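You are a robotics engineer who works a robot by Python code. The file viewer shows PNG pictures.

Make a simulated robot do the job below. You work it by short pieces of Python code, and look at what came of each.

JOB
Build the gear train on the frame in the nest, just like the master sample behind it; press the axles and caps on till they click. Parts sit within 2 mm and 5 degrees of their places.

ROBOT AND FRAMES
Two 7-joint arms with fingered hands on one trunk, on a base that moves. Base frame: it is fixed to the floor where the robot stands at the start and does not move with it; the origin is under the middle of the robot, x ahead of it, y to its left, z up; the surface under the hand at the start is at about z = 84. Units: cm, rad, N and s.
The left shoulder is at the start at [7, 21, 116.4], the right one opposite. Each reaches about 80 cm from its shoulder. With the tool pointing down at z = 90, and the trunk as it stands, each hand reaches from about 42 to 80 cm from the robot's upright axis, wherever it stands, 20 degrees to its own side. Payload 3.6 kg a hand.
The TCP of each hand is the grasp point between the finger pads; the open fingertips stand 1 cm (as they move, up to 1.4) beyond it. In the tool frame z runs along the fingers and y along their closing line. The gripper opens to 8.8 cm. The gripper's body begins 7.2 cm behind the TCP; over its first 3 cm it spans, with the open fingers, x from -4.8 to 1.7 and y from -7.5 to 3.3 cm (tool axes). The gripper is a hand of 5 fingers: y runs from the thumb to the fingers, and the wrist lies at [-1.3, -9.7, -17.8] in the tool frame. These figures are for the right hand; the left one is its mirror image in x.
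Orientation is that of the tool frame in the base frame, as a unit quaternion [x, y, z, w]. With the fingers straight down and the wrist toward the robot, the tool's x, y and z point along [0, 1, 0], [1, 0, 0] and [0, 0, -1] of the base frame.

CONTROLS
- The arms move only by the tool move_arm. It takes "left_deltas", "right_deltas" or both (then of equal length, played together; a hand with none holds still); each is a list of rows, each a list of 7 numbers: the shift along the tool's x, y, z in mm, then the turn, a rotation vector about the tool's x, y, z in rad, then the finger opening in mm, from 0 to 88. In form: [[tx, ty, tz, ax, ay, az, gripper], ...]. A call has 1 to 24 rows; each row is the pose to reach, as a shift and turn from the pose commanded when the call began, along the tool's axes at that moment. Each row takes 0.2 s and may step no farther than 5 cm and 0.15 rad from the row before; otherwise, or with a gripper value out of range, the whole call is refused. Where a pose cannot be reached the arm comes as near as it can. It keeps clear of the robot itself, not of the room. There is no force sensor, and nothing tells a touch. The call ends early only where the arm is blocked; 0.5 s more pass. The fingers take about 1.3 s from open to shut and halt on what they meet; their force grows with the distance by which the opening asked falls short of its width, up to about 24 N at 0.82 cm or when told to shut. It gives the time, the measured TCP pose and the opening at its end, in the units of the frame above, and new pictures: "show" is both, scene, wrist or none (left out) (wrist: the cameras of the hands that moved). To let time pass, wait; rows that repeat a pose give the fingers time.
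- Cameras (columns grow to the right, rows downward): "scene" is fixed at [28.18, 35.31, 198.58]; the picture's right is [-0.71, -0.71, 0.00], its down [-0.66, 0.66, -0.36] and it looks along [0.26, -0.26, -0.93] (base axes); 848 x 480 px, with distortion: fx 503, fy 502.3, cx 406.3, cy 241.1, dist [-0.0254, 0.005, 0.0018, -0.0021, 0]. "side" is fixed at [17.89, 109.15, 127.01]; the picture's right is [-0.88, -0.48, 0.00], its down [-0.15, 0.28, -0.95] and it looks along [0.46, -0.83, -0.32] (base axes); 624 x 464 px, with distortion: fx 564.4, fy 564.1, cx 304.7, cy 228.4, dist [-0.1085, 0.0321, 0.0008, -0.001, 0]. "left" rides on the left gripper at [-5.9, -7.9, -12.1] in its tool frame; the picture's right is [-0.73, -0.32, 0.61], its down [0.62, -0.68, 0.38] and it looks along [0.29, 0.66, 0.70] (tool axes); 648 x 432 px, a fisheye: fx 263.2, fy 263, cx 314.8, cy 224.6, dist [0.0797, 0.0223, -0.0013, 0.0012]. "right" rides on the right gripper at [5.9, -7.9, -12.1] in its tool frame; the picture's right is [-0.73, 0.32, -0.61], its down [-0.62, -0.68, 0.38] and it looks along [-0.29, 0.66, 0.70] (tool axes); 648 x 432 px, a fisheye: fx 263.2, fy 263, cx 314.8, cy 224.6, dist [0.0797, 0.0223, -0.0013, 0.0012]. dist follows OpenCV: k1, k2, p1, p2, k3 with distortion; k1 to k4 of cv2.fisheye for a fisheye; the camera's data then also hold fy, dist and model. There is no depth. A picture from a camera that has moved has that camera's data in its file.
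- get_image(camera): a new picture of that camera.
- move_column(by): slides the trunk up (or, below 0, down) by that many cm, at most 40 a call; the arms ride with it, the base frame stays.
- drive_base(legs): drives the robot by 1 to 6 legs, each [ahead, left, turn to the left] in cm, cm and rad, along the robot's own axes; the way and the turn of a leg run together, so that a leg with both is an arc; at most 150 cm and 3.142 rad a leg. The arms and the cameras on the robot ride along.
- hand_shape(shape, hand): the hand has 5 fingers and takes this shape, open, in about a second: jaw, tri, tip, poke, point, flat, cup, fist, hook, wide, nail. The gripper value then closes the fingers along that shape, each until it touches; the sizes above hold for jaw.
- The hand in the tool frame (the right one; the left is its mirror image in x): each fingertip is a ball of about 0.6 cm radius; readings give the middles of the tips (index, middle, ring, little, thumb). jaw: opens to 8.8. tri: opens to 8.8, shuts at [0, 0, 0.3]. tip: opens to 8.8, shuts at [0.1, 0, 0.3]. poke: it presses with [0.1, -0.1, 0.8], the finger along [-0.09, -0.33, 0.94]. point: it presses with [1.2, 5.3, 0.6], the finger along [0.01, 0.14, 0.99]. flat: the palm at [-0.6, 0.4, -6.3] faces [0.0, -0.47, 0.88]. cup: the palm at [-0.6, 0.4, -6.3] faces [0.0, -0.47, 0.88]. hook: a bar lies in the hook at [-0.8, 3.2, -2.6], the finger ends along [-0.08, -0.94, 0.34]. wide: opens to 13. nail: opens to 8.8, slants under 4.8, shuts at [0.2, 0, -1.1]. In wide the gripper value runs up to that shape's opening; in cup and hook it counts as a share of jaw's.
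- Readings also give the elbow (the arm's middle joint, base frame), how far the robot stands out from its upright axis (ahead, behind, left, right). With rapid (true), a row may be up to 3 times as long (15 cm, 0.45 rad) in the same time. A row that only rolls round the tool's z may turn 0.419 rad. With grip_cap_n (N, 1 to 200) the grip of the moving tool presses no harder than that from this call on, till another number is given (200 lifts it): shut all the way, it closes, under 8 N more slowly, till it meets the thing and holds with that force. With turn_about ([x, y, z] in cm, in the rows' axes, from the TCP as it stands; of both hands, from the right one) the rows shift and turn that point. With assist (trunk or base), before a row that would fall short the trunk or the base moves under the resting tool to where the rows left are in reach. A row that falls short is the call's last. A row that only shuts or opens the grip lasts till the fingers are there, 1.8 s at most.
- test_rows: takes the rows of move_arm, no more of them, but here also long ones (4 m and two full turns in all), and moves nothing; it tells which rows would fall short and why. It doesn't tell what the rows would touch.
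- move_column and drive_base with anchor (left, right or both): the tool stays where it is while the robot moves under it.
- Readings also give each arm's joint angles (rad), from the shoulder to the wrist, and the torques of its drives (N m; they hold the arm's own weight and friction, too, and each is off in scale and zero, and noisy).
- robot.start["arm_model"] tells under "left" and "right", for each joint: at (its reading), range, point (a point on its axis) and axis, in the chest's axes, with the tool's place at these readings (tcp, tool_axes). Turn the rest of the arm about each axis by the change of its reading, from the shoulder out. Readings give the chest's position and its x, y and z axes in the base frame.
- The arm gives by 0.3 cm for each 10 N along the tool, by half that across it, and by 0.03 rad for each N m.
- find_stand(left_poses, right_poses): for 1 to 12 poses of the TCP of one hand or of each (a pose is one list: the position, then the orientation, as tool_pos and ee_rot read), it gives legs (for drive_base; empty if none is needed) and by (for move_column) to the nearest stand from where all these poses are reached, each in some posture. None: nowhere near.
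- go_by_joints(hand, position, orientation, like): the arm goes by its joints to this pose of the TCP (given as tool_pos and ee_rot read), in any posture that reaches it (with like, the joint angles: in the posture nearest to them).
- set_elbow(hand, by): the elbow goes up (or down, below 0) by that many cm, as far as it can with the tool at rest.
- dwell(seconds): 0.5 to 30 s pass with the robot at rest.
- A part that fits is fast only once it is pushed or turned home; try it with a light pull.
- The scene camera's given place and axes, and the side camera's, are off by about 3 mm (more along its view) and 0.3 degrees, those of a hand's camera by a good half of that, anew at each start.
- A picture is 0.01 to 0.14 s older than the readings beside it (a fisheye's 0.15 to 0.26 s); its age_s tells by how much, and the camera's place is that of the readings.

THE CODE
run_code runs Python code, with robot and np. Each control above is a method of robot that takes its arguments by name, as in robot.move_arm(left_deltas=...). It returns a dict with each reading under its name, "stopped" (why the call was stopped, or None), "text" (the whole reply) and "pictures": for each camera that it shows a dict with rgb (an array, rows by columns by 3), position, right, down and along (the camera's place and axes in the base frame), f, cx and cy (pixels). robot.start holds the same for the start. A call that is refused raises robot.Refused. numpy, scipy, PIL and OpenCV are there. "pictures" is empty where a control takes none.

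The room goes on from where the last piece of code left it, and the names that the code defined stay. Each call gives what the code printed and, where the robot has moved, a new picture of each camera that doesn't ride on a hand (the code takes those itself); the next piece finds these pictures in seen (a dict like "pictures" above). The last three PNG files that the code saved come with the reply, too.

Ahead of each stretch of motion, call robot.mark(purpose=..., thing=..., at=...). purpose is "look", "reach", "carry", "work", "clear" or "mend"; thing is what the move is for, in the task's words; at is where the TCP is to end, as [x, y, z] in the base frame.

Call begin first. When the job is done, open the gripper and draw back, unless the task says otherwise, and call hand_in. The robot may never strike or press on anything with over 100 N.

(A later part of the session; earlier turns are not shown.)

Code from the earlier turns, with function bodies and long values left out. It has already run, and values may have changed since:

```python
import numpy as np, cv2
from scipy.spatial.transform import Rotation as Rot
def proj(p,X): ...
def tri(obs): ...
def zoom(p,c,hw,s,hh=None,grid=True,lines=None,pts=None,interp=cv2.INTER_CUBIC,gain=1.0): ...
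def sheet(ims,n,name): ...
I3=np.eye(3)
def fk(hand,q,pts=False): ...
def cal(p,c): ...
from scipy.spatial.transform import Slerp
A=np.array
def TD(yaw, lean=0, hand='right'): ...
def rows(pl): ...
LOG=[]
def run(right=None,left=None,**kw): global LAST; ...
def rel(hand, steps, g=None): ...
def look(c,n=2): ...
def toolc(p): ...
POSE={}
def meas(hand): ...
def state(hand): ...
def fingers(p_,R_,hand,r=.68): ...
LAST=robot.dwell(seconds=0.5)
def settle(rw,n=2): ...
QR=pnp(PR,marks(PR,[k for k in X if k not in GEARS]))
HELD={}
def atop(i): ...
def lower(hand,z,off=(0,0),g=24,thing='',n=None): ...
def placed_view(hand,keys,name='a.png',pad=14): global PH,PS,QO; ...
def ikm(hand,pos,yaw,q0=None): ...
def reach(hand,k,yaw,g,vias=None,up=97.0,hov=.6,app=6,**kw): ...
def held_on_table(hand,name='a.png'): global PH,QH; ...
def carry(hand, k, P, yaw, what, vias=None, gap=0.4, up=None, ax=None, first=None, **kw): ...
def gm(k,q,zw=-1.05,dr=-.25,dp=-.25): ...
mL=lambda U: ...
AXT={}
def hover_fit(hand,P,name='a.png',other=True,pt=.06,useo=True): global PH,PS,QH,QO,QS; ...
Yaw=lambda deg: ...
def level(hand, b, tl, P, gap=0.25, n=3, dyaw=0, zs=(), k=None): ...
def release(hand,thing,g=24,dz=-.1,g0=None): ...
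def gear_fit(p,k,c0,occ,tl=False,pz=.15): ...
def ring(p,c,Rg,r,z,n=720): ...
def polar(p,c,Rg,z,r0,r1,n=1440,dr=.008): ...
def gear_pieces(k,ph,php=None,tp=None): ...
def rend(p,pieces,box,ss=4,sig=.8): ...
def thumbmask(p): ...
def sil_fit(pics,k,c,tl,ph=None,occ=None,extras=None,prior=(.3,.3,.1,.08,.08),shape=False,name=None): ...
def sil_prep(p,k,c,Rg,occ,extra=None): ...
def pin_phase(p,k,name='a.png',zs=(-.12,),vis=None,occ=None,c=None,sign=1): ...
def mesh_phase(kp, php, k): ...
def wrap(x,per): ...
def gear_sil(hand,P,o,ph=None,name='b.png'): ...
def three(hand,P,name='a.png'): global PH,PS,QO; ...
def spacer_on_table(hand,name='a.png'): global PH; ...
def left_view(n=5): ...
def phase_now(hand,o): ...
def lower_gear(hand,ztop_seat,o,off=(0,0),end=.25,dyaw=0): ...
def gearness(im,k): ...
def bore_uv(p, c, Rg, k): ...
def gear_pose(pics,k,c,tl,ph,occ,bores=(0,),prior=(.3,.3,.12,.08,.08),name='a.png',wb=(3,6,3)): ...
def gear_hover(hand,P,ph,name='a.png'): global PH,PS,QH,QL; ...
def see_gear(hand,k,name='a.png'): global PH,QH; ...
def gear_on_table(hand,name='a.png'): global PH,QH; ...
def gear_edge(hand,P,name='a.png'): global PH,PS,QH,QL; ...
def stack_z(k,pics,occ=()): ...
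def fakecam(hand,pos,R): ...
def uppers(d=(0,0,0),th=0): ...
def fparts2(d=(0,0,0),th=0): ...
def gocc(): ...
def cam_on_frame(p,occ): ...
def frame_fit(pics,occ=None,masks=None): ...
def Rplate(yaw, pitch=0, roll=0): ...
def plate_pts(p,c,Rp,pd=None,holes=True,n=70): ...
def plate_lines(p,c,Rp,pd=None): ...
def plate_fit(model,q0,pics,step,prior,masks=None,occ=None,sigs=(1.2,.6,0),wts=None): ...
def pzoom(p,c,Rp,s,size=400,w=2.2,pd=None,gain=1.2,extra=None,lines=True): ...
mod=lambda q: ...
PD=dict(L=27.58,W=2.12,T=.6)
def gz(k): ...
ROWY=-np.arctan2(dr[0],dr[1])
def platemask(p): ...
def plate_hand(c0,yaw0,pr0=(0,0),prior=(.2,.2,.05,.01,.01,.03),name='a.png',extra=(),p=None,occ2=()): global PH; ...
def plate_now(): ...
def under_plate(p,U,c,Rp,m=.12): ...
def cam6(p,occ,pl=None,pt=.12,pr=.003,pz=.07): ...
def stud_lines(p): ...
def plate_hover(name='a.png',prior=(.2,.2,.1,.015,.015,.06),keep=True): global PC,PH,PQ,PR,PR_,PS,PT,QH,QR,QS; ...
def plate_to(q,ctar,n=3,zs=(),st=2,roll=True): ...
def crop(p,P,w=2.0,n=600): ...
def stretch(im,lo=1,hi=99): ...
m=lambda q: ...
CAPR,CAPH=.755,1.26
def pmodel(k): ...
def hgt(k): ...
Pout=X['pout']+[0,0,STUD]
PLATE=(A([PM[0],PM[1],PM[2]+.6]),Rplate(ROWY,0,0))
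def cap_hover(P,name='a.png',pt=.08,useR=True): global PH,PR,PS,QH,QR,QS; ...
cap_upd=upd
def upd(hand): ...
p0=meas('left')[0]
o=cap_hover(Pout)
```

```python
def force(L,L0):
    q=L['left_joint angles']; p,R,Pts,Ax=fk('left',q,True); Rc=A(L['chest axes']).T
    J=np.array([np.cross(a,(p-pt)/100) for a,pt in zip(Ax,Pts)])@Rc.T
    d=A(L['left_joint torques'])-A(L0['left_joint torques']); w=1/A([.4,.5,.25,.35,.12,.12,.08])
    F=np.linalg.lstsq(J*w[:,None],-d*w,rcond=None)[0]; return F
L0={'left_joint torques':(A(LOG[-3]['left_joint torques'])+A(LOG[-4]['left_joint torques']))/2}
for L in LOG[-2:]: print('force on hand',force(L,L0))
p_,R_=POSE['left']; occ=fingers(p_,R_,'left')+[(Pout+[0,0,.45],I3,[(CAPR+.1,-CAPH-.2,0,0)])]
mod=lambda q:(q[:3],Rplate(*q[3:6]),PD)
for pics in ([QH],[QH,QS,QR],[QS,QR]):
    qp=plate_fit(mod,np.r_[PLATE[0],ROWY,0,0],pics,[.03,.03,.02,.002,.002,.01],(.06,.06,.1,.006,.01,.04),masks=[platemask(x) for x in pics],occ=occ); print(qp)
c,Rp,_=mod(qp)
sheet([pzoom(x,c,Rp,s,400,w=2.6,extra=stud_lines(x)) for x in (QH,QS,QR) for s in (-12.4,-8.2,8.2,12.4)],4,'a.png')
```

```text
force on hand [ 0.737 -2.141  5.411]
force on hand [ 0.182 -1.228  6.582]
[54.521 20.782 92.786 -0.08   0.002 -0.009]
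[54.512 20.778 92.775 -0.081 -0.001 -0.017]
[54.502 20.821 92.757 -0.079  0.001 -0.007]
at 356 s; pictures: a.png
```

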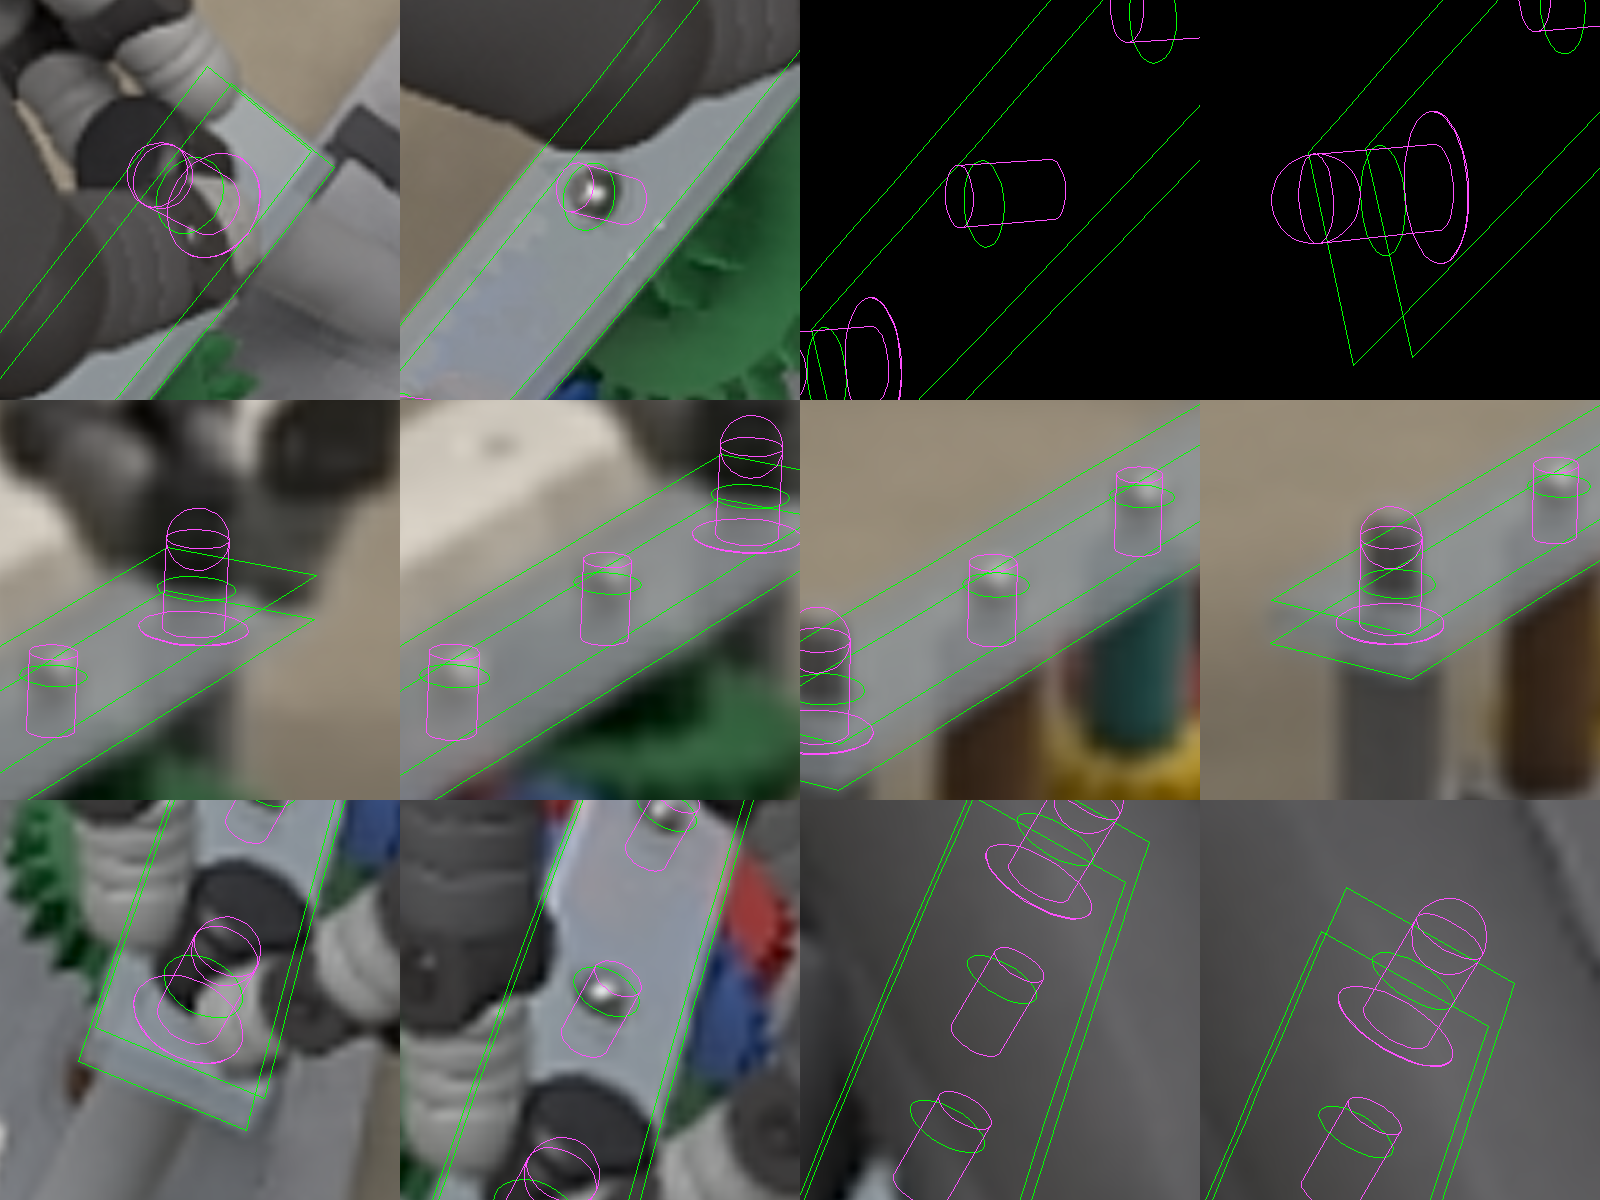

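```python
p_,R_=meas('left'); R=TD(-25); tgt=A([Pout[0],Pout[1],94.08])-R@A([.06,.1,0])
robot.mark(purpose='mend',thing='cap (grip higher to press it home)',at=[float(x) for x in tgt])
sl=Slerp([0,1],Rot.from_matrix([R_,R])); d=tgt-p_+[0,0,.2]; print(d)
out=[(p_+d*[a,a,b],sl(r).as_matrix(),g) for a,b,r,g in ((0,.3,0,11),(.3,.55,.2,16),(.7,.85,.6,19),(1,1,1,19))]
run(left=settle(rows(((p_,R_),out)),1))
HELD['left']=('c2',meas('left')[1].T@(A([Pout[0],Pout[1],94.15])-meas('left')[0])); AXT['left']=meas('left')[1].T@A([0,0,1.])
o=cap_hover(Pout)
```

```text
[0.019 0.124 0.677]
t357.5 left pos [53.588  8.554 93.943] rd [53.59, 8.44, 93.97] yaw -25.1 z [-0.006  0.001 -1.   ] open 1.88 tips [-0.79, 1.51, 0.28] [0.69, 1.53, 0.3] [0.04, -1.49, 0.18] q [1.548, 0.274, -1.85, 2.047, 0.757, -1.176, 1.452] tq [12.1, -0.37, 6.0, 0.14, -0.39, 0.11, 0.01] chest [11.7, 11.24, 120.75] 
 cam6 left [ 0.019  0.122  0.035 -0.111 -0.038  0.101]
 cam6 side [ 0.005 -0.016 -0.001 -0.039 -0.006  0.341]
 cam6 right [-0.029  0.04   0.002 -0.016 -0.053  0.018]
hand q [-0.054  0.017  0.2   -0.013 -0.05 ] bottom-stud top [-0.023 -0.046 -0.758] top in tool [-0.136 -0.037 -0.406]
hs q [-0.042  0.02   0.183 -0.014 -0.052] bottom-stud top [-0.009 -0.045 -0.774] top in tool [-0.128 -0.027 -0.39 ]
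all q [ 0.001  0.035  0.149 -0.025 -0.041] bottom-stud top [ 0.022 -0.043 -0.809] top in tool [-0.096  0.006 -0.356]
at 357 s; pictures: scene, side, a.png
```

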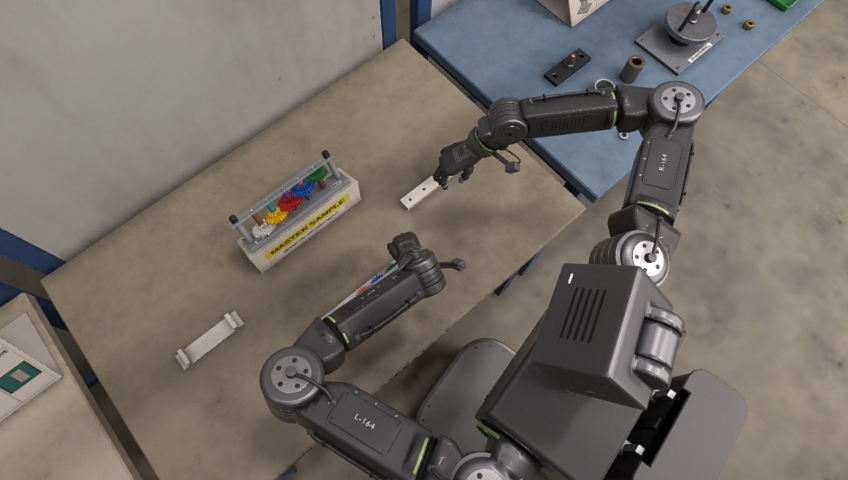

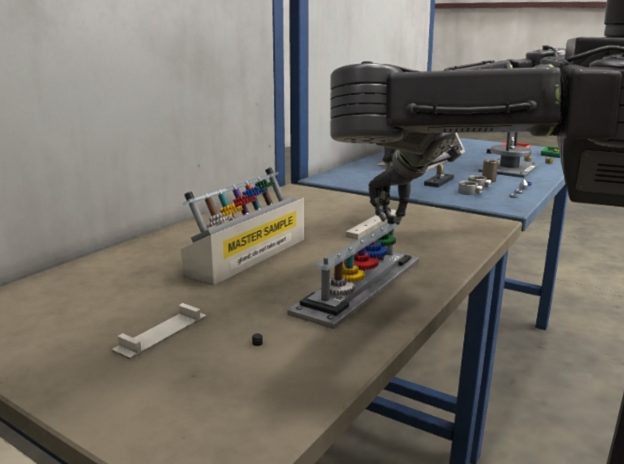

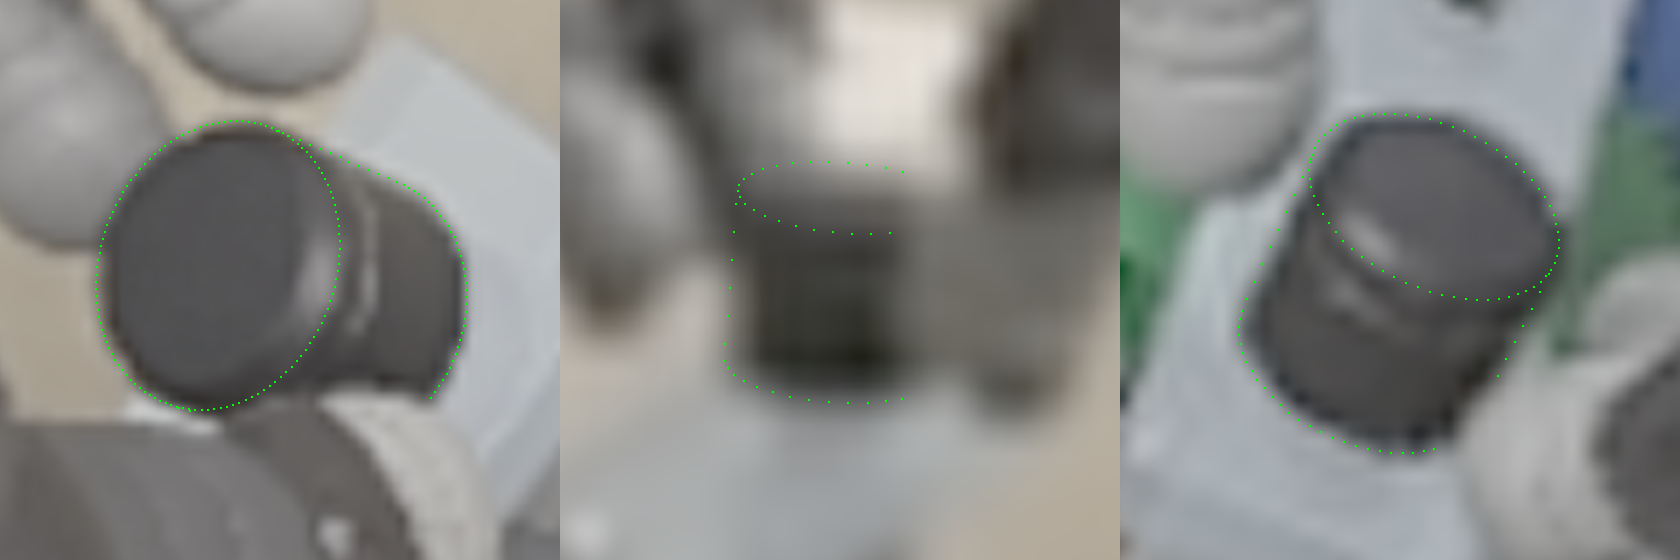

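```python
d=A([-.12,-.1,.32])
run(left=rel('left',[d*.6,d,d,d],[19,17,0,0]),grip_cap_n=8)
HELD['left']=('c2',meas('left')[1].T@(A([Pout[0]-.03,Pout[1],94.24])-meas('left')[0]))
o=cap_hover(Pout)
```

```text
t359.1 left pos [53.413  8.451 94.166] rd [53.46, 8.48, 94.16] yaw -25.2 z [-0.009 -0.002 -1.   ] open 0.9 tips [-0.73, 0.98, 0.32] [0.8, 1.08, 0.26] [-0.11, -1.07, 0.3] q [1.552, 0.272, -1.845, 2.053, 0.763, -1.182, 1.454] tq [12.26, 0.39, 5.93, 0.27, -0.29, 0.03, -0.01] chest [11.7, 11.23, 120.75] 
 cam6 left [-0.085  0.022  0.019 -0.058  0.027  0.008]
 cam6 side [ 0.004 -0.016  0.    -0.041 -0.01   0.331]
 cam6 right [-0.016  0.08   0.012 -0.034 -0.022 -0.018]
hand q [-0.099  0.011  0.032  0.02  -0.013] bottom-stud top [-0.061 -0.006 -0.793] top in tool [-0.005  0.014 -0.106]
hs q [-0.067  0.015 -0.008  0.018 -0.014] bottom-stud top [-0.027 -0.004 -0.833] top in tool [ 0.013  0.042 -0.066]
all q [-0.073  0.013  0.007  0.022 -0.008] bottom-stud top [-0.042 -0.001 -0.818] top in tool [ 0.008  0.037 -0.082]
at 359 s; pictures: scene, side, a.png
```

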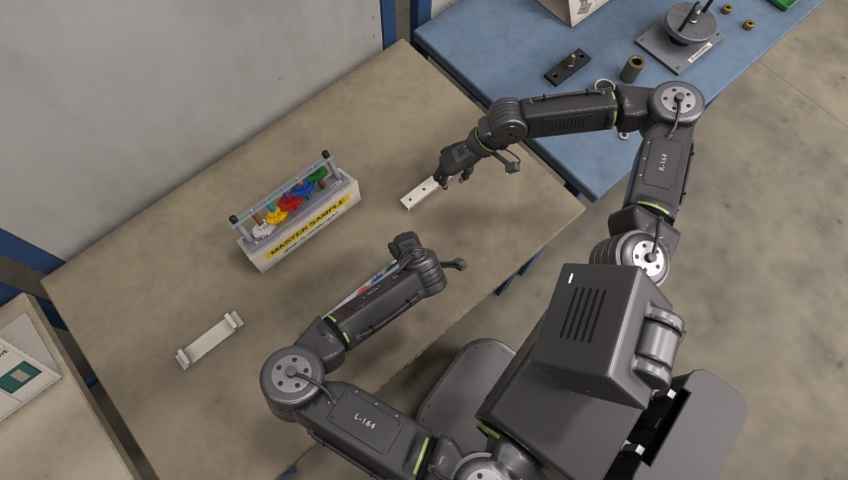

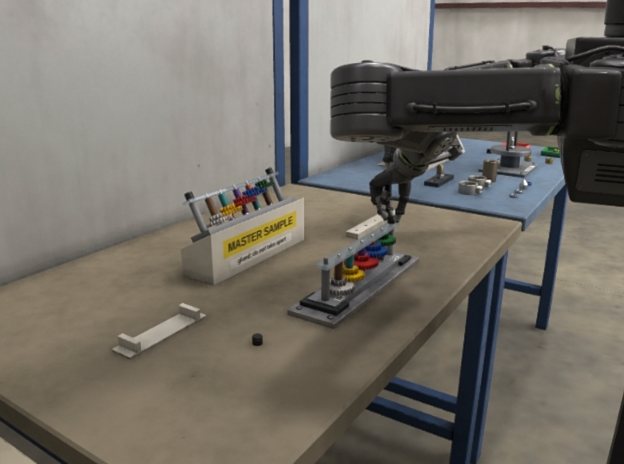

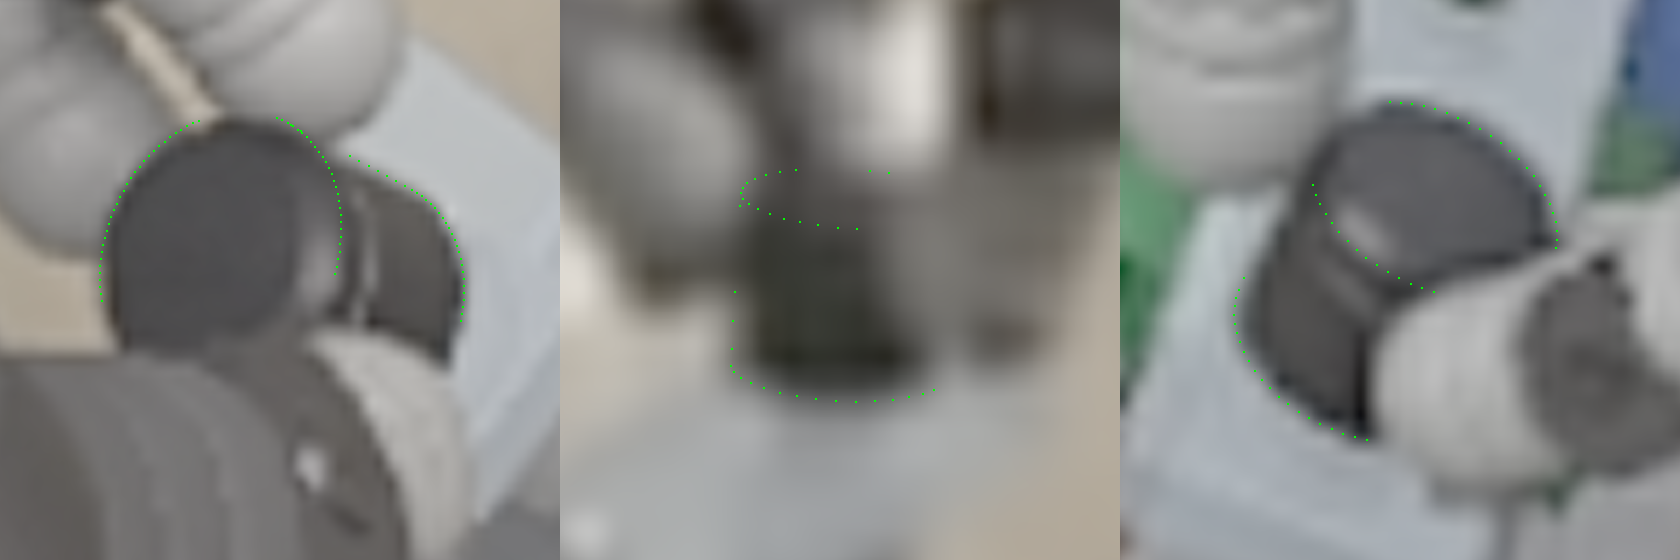

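```python
cap_upd(o,'hs'); L0=dict(LOG[-1]); p0=meas('left')[0]
robot.mark(purpose='work',thing='cap (press till it clicks)',at=[float(p0[0]),float(p0[1]),float(p0[2]-.25)])
run(left=settle(rel('left',[[.05,0,-.22],[.12,0,-.47],[.17,.01,-.7]]),1))
print(force(LOG[-1],L0))
o=cap_hover(Pout)
```

```text
t360.3 left pos [53.461  8.512 93.812] rd [53.53, 8.57, 93.82] yaw -25.2 z [-0.006 -0.001 -1.   ] open 1.16 tips [-0.66, 0.86, 0.29] [0.8, 0.93, 0.23] [-0.02, -1.03, 0.22] q [1.541, 0.271, -1.848, 2.042, 0.752, -1.175, 1.45] tq [10.63, 0.56, 4.06, -0.63, -0.09, -0.26, -0.06] chest [11.49, 11.15, 120.7] 
[-1.847  0.104  5.837]
 cam6 left [-0.099  0.102  0.003 -0.022  0.014  0.09 ]
 cam6 side [ 0.001 -0.019  0.002 -0.045 -0.018  0.308]
 cam6 right [ 0.005  0.079  0.012 -0.042 -0.003 -0.014]
hand q [0.127 0.02  0.184 0.034 0.017] bottom-stud top [ 0.097 -0.001 -0.991] top in tool [ 0.084  0.147 -0.251]
hs q [0.023 0.015 0.327 0.031 0.007] bottom-stud top [ 0.006 -0.01  -0.849] top in tool [ 0.035  0.054 -0.393]
all q [-0.002  0.015  0.349  0.031 -0.001] bottom-stud top [-0.009 -0.01  -0.826] top in tool [ 0.025  0.032 -0.415]
at 360 s; pictures: scene, side, a.png
```

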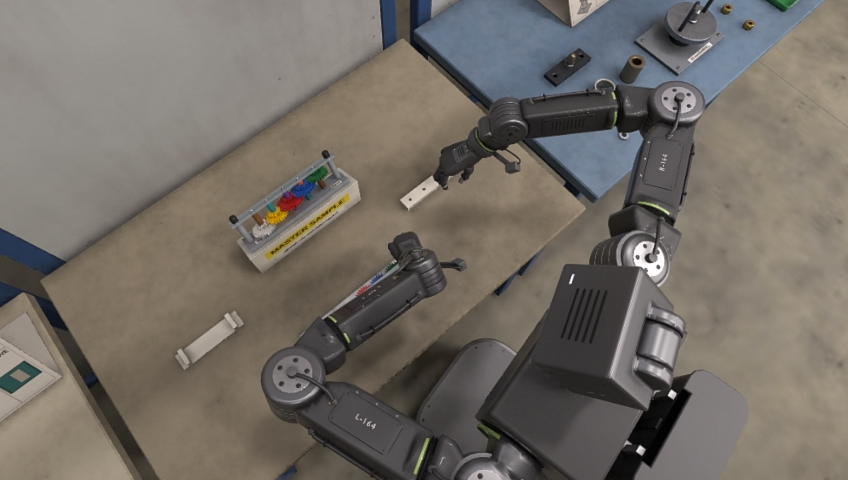

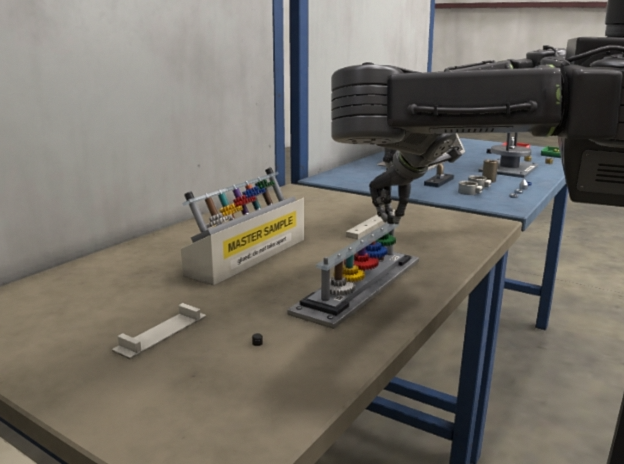

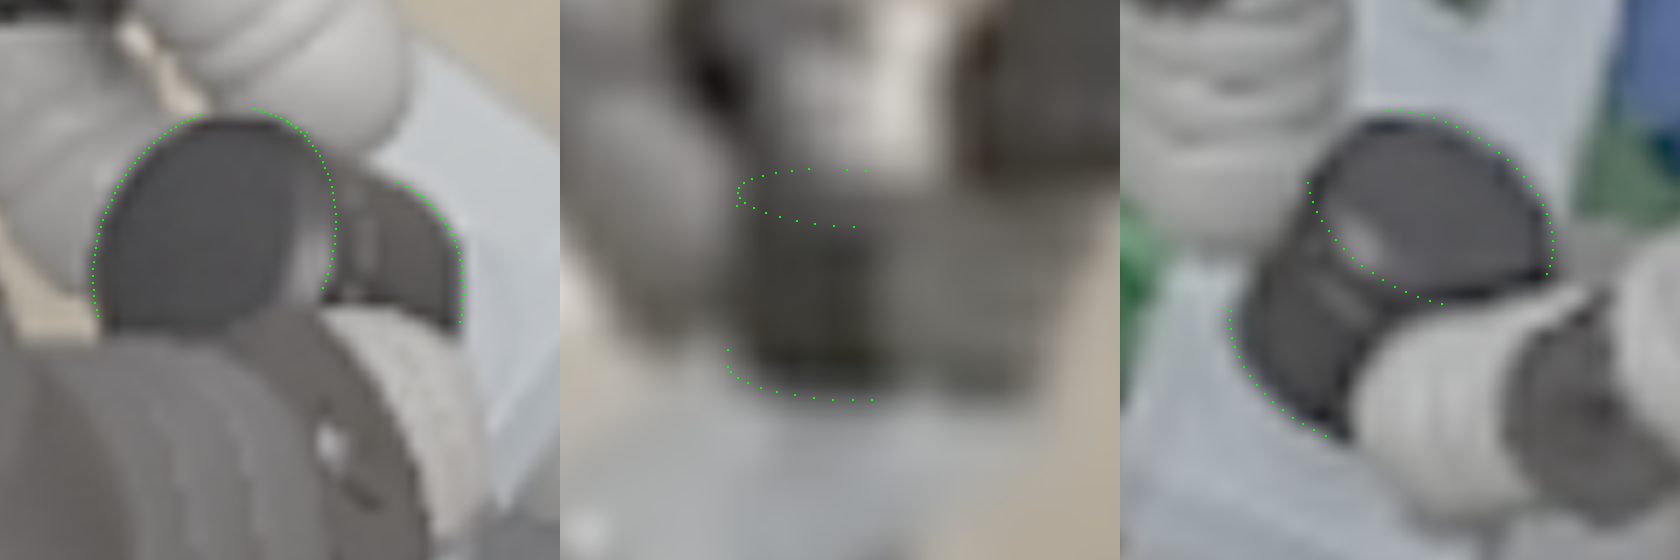

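```python
L8=look('left',8); S8=look('side',8); R8=look('right',8); C8=look('scene',6)
for a,b in ((L8,QH),(S8,QS),(R8,QR)):
    for k in ('position','right','down','along'): a[k]=b[k]
sheet([np.clip(L8['rgb'],0,255).astype(np.uint8),np.clip(R8['rgb'],0,255).astype(np.uint8)],2,'a.png')
m1=tri([(S8,(188.5,195.5)),(C8,(233.5,218.5))]); m2=tri([(S8,(269,171)),(C8,(325.5,154))]); print(m1,m2)
```

```text
(array([85.427, 30.65 , 99.569]), [array([0.34, 0.14]), array([-0.39, -0.14])]) (array([83.215,  6.019, 99.601]), [array([0.01, 0.  ]), array([-0.01, -0.  ])])
at 360 s; pictures: a.png
```

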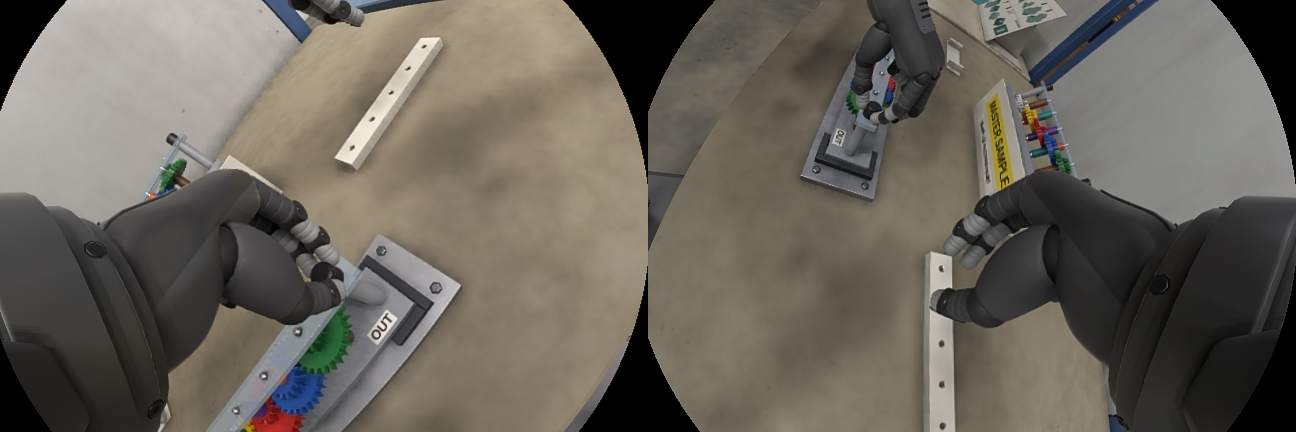

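```python
L16=look('left',16)
sheet([zoom(L16,(177,142),16,24,16,grid=False,gain=1.3),zoom(R8,(400,89),12,32,12,grid=False,gain=1.3)],2,'a.png')
sheet([zoom(S8,(189,198),12,24,12,grid=False,gain=1.3),zoom(S8,(270,174),12,24,12,grid=False,gain=1.3),zoom(S8,proj(S8,Pout),12,24,12,grid=False,gain=1.3)],3,'b.png')
```

```text
at 360 s; pictures: a.png, b.png
```

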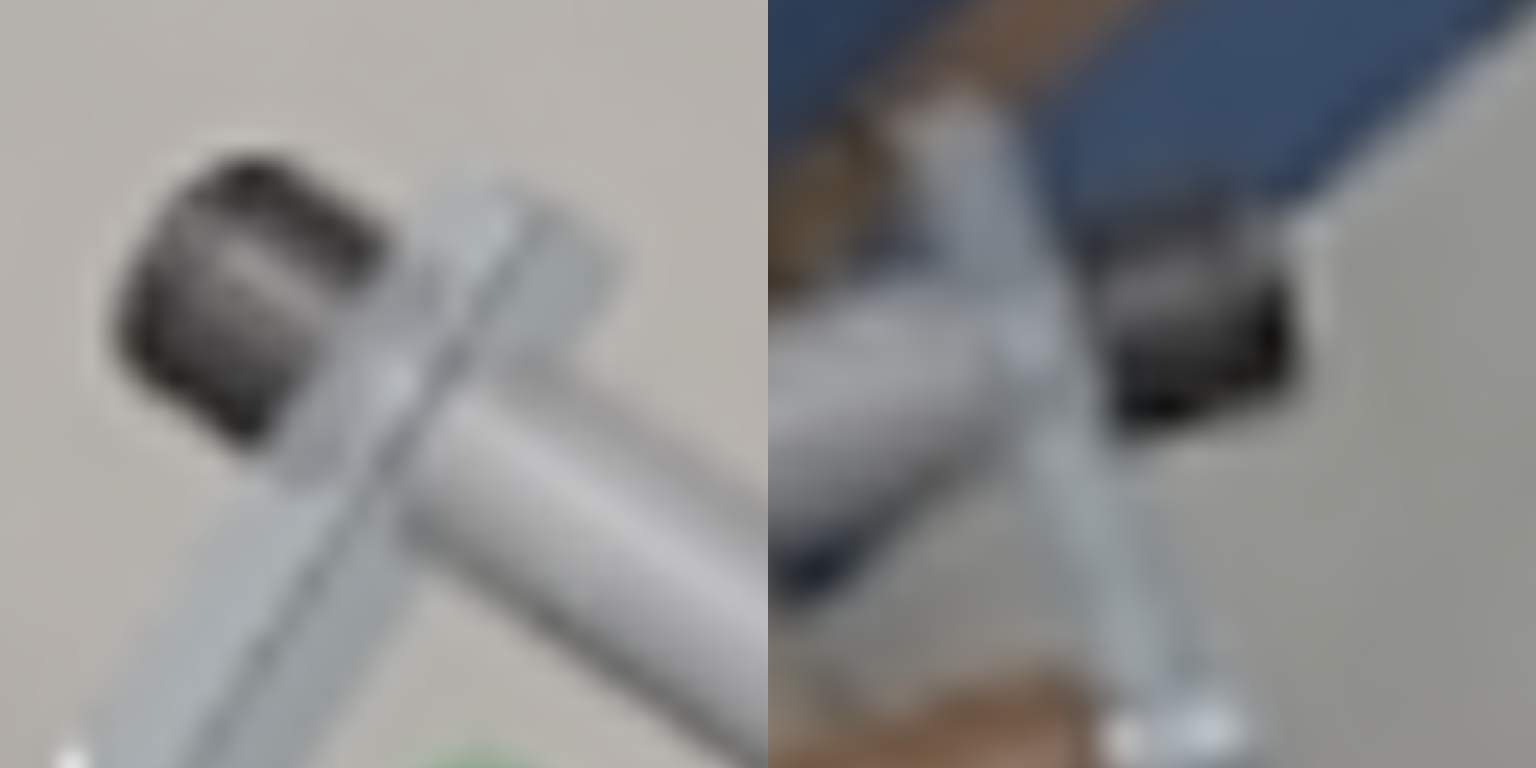

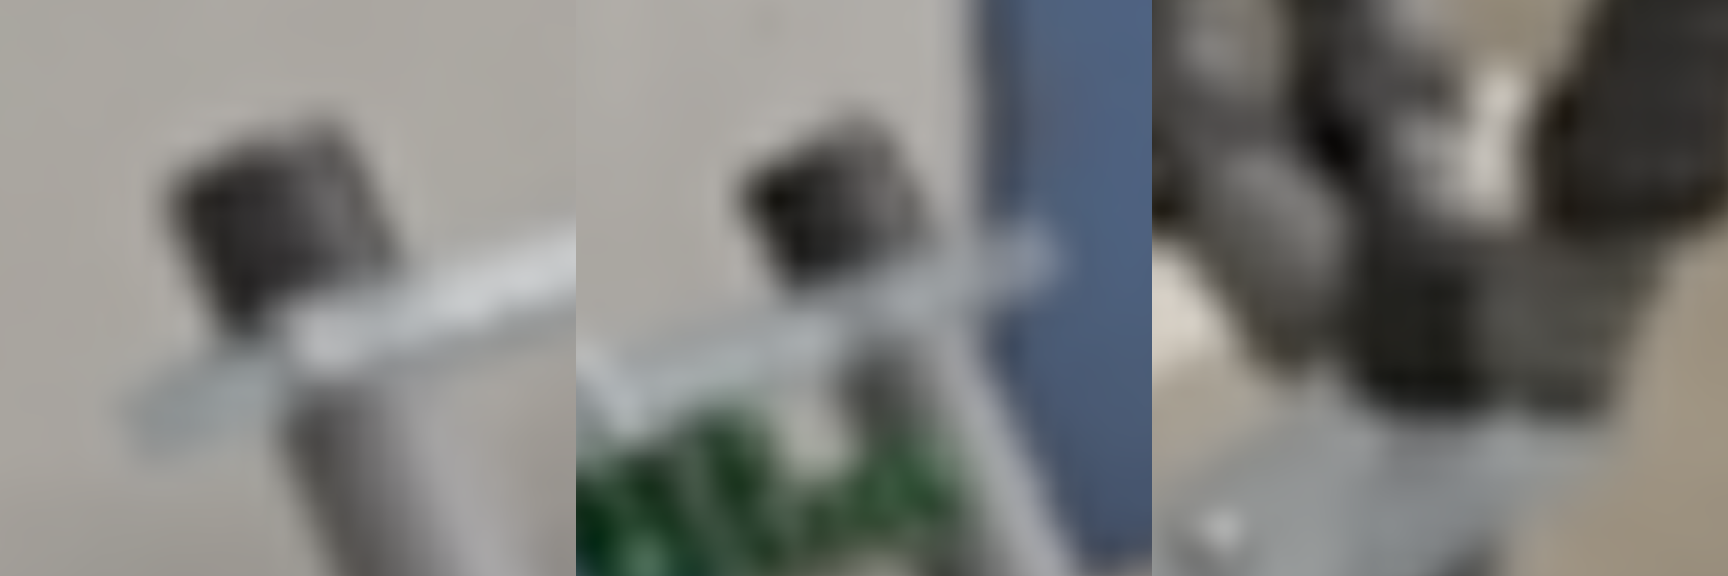

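```python
REF={'side':S8,'right':R8}
robot.mark(purpose='work',thing='cap (press on its top till it clicks)',at=[53.4,8.5,94.95])
d=A([-.18,.03,1.95])
run(left=rel('left',[[-.1,0,.3],[-.15,0,.5],d*[1,1,.55],d*[1,1,.85],d,d],[10,16,16,13,6,0]),grip_cap_n=12)
HELD['left']=('c2',meas('left')[1].T@(A([Pout[0],Pout[1],94.22])-meas('left')[0]))
o=cap_hover(Pout); REF={'side':QS,'right':QR}
```

```text
t362.4 left pos [53.261  8.533 95.427] rd [53.34, 8.58, 95.36] yaw -25.2 z [-0.007 -0.002 -1.   ] open 1.0 tips [-0.71, 0.93, 0.34] [0.7, 1.06, 0.35] [-0.06, -0.9, 0.22] q [1.595, 0.274, -1.833, 2.07, 0.81, -1.187, 1.456] tq [12.15, 0.08, 6.07, -0.02, -0.36, 0.1, 0.0] chest [11.7, 11.13, 120.39] 
 cam6 left [-0.129  0.102 -0.007 -0.006  0.002 -0.015]
 cam6 side [-0.001 -0.013 -0.003 -0.019 -0.024  0.295]
 cam6 right [-0.026  0.049  0.003 -0.01  -0.048 -0.016]
hand q [ 0.029  0.142 -0.02   0.078  0.057] bottom-stud top [ 0.036  0.106 -0.787] top in tool [0.177 0.281 1.225]
hs q [ 0.03   0.139 -0.016  0.117  0.077] bottom-stud top [ 0.011  0.152 -0.776] top in tool [0.175 0.283 1.221]
all q [-0.107  0.125  0.159  0.16   0.172] bottom-stud top [-0.244  0.192 -0.578] top in tool [0.104 0.164 1.046]
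at 362 s; pictures: scene, side, a.png
```

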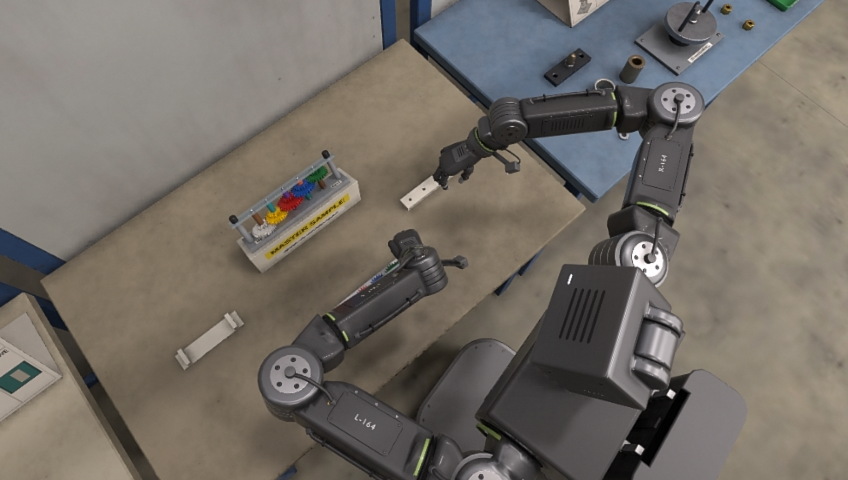

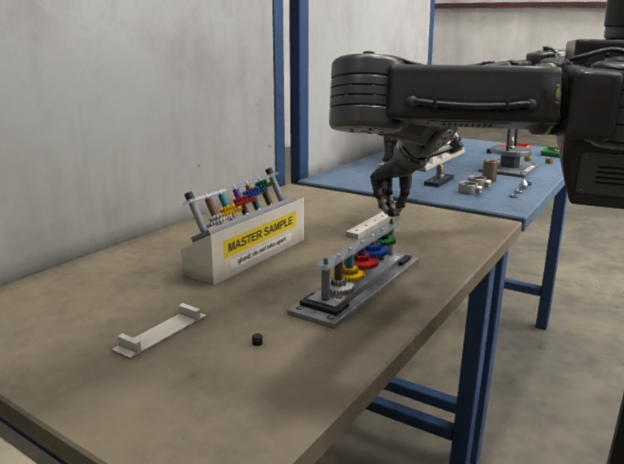

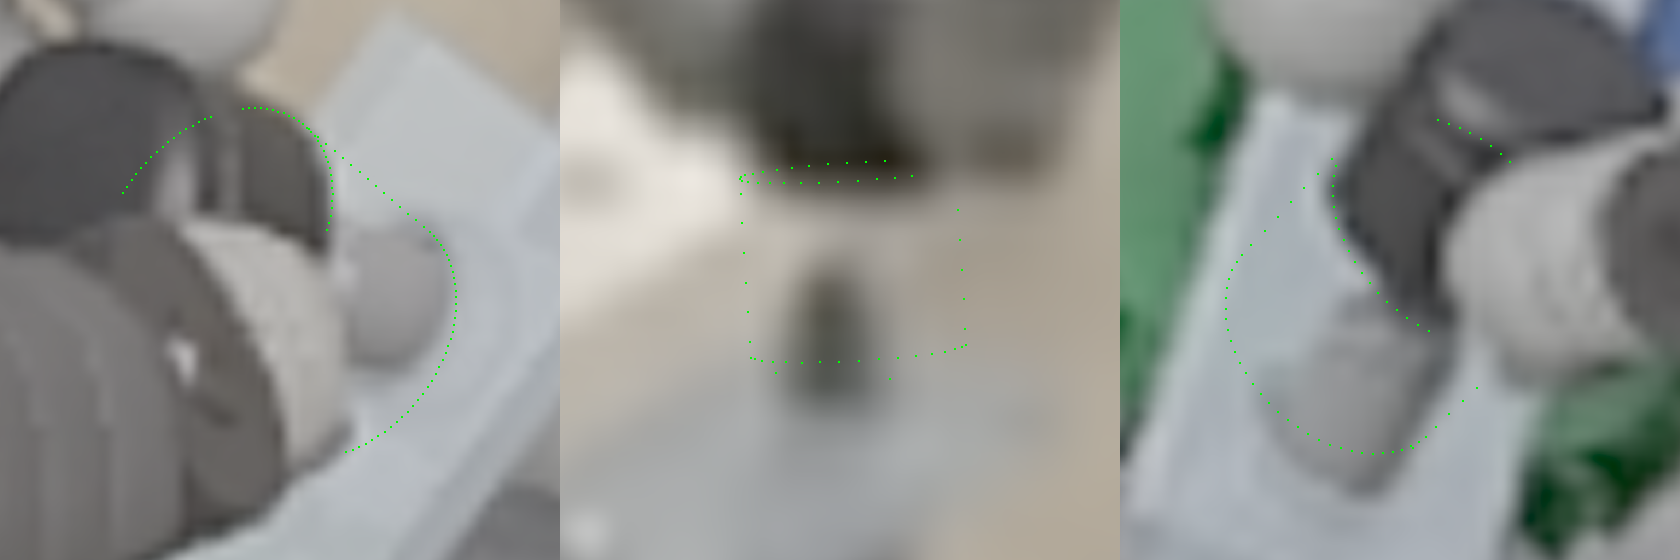

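```python
HELD['left']=('c2',A([.04,.08,-.15])); AXT['left']=A([0,0,-1.])
o=cap_hover(Pout); cap_upd(o,'all'); o=cap_hover(Pout)
```

```text
cam6 left [-0.129  0.102 -0.008  0.009  0.001 -0.012]
 cam6 side [ 0.    -0.013 -0.002 -0.017 -0.026  0.303]
 cam6 right [-0.025  0.05   0.002 -0.009 -0.051 -0.014]
hand q [ 0.043  0.033  0.143 -0.03  -0.017] bottom-stud top [-0.06  -0.033  0.731] top in tool [ 0.087  0.104 -0.293]
hs q [ 0.046  0.048  0.124 -0.05  -0.042] bottom-stud top [-0.026 -0.042  0.714] top in tool [ 0.103  0.101 -0.274]
all q [0.085 0.007 0.102 0.01  0.   ] bottom-stud top [-0.041 -0.008  0.689] top in tool [ 0.082  0.153 -0.252]
 cam6 left [-0.127  0.104 -0.009  0.008 -0.004 -0.001]
 cam6 side [-0.    -0.012 -0.002 -0.02  -0.026  0.298]
 cam6 right [-0.027  0.051  0.003 -0.021 -0.051 -0.014]
hand q [-0.094  0.031  0.097 -0.038 -0.029] bottom-stud top [-0.101 -0.04   0.788] top in tool [ 0.069  0.054 -0.348]
hs q [-0.042  0.039  0.028 -0.045 -0.038] bottom-stud top [-0.038 -0.04   0.72 ] top in tool [ 0.099  0.098 -0.28 ]
all q [-0.011  0.001  0.009  0.006 -0.006] bottom-stud top [-0.047 -0.015  0.699] top in tool [ 0.078  0.143 -0.262]
at 362 s; pictures: a.png
```

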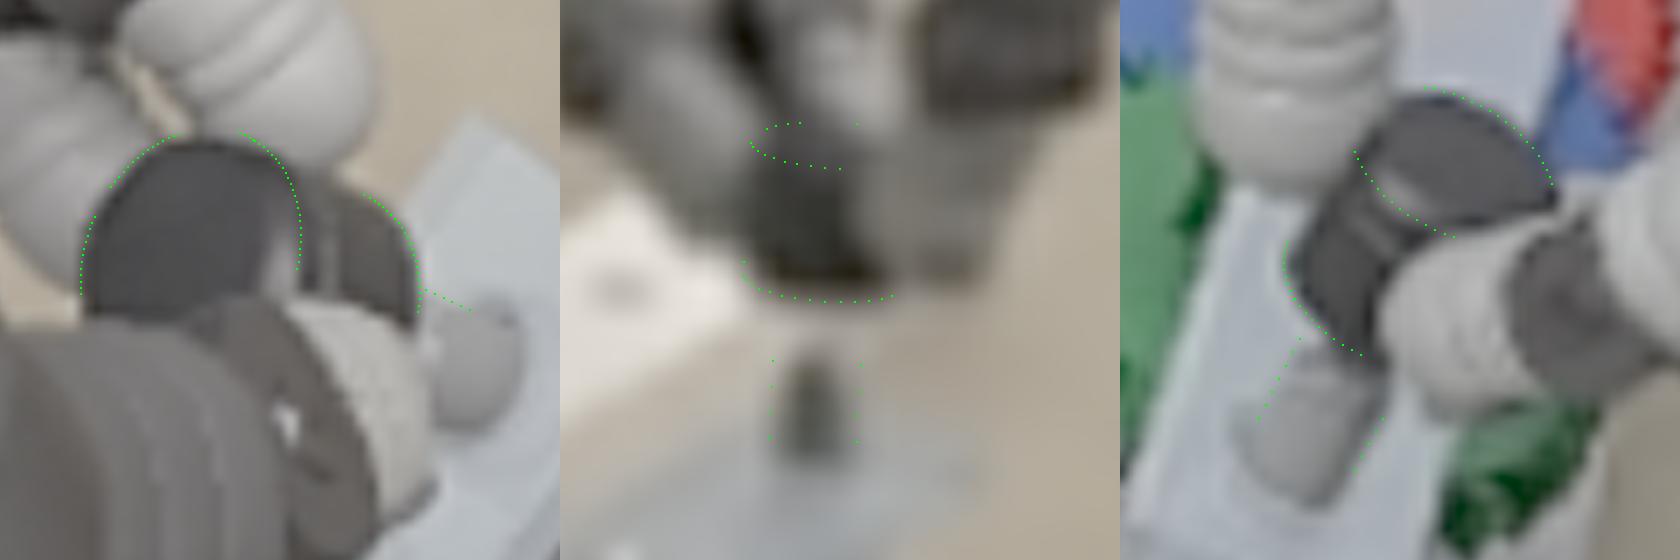

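```python
cap_upd(o,'all')
robot.mark(purpose='mend',thing='cap (set it back on the stud)',at=[53.35,8.53,93.9])
st=[[.02,.0,-.35],[.03,.0,-.7],[.03,.0,-1.05],[.03,.0,-1.35],[.03,.0,-1.52]]
run(left=rel('left',st+[st[-1]],[0]*5+[18]))
o=cap_hover(Pout)
```

```text
t364.8 left pos [53.262  8.367 93.92 ] rd [53.31, 8.37, 93.79] yaw -25.2 z [-0.007 -0.001 -1.   ] open 1.94 tips [-0.69, 1.36, 0.33] [0.74, 1.51, 0.27] [0.02, -1.58, 0.13] q [1.562, 0.269, -1.854, 2.054, 0.766, -1.178, 1.464] tq [12.3, -0.03, 5.98, 0.12, -0.37, 0.1, 0.03] chest [11.7, 11.12, 120.39] 
 cam6 left [-0.112 -0.01   0.033 -0.098  0.013  0.114]
 cam6 side [ 0.002 -0.014 -0.002 -0.02  -0.024  0.304]
 cam6 right [-0.018  0.053  0.005 -0.002 -0.061 -0.09 ]
hand q [-0.144 -0.008  0.198 -0.004 -0.028] bottom-stud top [-0.17  -0.058 -0.621] top in tool [ 0.009  0.014 -0.459]
hs q [-0.048  0.012  0.073 -0.014 -0.033] bottom-stud top [-0.067 -0.051 -0.746] top in tool [ 0.068  0.094 -0.335]
all q [-0.008  0.018  0.028 -0.013 -0.035] bottom-stud top [-0.025 -0.044 -0.791] top in tool [ 0.091  0.128 -0.29 ]
at 365 s; pictures: scene, side, a.png
```

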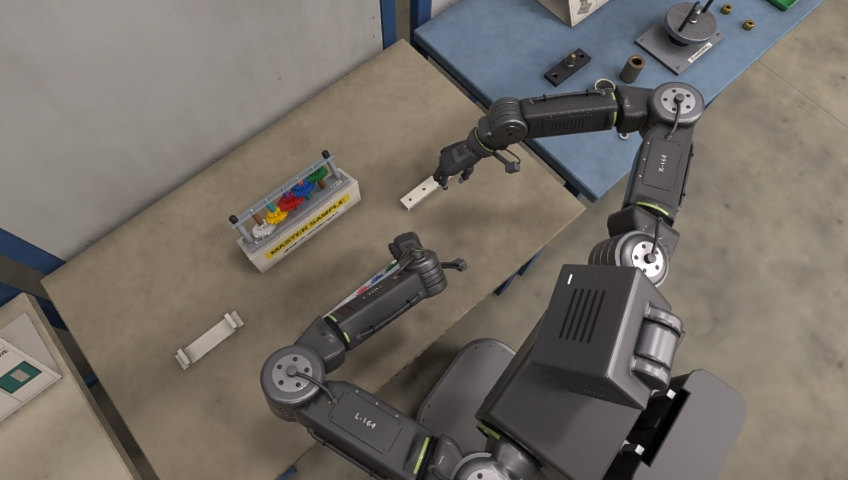

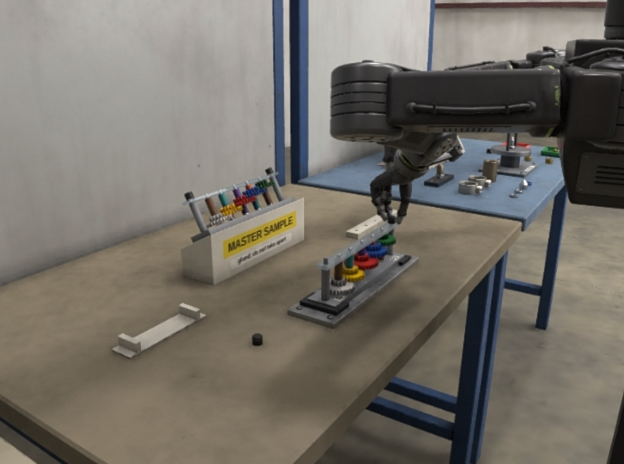

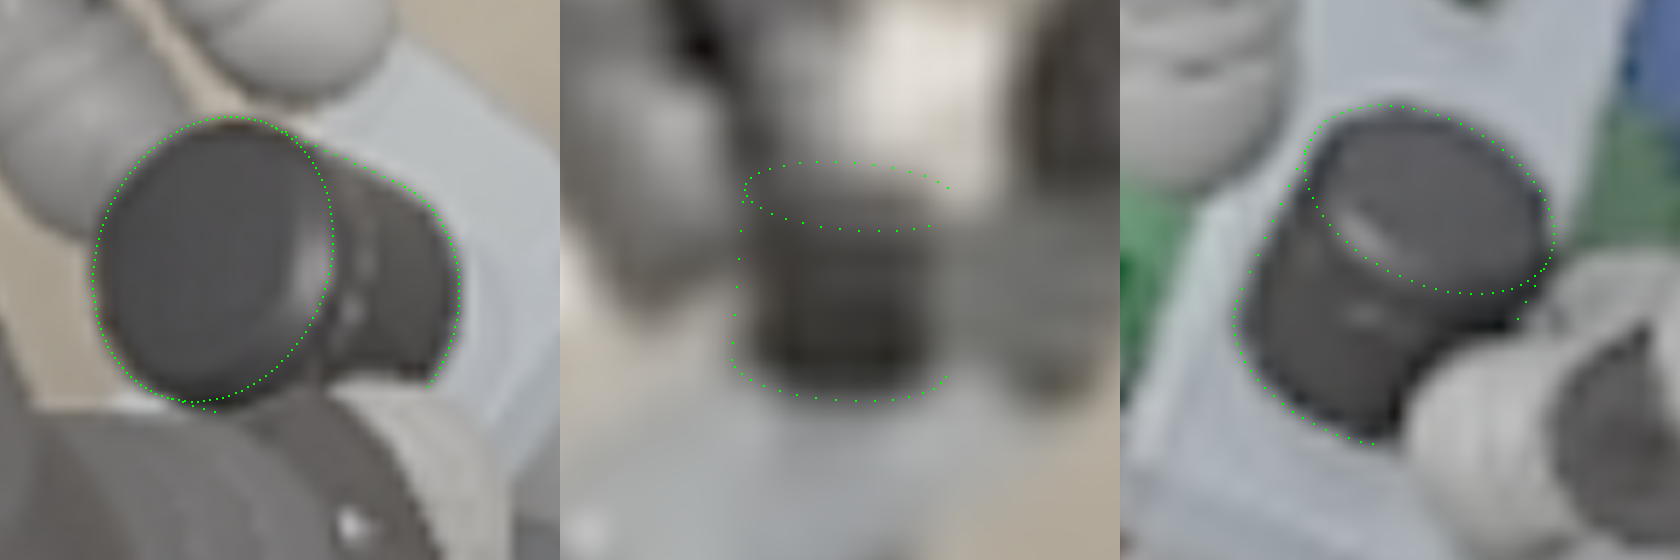

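```python
REF={'side':QS,'right':QR}; O_REF=o
robot.mark(purpose='work',thing='cap (press on its top till it clicks)',at=[53.4,8.5,94.95])
d=A([.03,.08,1.45])
run(left=rel('left',[d*.35,d*.8,d,d],[18,18,15,0]),grip_cap_n=12)
HELD['left']=('c2',meas('left')[1].T@(A([Pout[0]-.04,Pout[1]-.02,94.24])-meas('left')[0])); AXT['left']=meas('left')[1].T@A([0,0,1.])
o=cap_hover(Pout)
```

```text
t367.2 left pos [53.36   8.365 95.406] rd [53.39, 8.38, 95.39] yaw -25.2 z [-0.007 -0.    -1.   ] open 0.0 tips [-0.77, 0.4, 0.5] [0.72, 0.22, 0.32] [0.01, -0.12, 0.17] q [1.587, 0.276, -1.827, 2.066, 0.806, -1.19, 1.447] tq [12.2, 0.21, 6.05, -0.05, -0.37, 0.13, 0.01] chest [11.7, 11.13, 120.39] 
 cam6 left [-0.081 -0.033  0.012 -0.016  0.032  0.008]
 cam6 side [ 0.002 -0.013 -0.002 -0.018 -0.023  0.304]
 cam6 right [-0.02   0.071  0.01  -0.055  0.003 -0.01 ]
hand q [-0.163  0.007  0.087 -0.024 -0.024] bottom-stud top [-0.112 -0.02  -0.728] top in tool [ 0.045 -0.023  1.079]
hs q [-0.108  0.021 -0.003 -0.026 -0.025] bottom-stud top [-0.057 -0.008 -0.818] top in tool [0.082 0.02  1.169]
all q [-0.065  0.028 -0.063 -0.026 -0.022] bottom-stud top [-0.018 -0.001 -0.878] top in tool [0.107 0.056 1.228]
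at 368 s; pictures: scene, side, a.png
```

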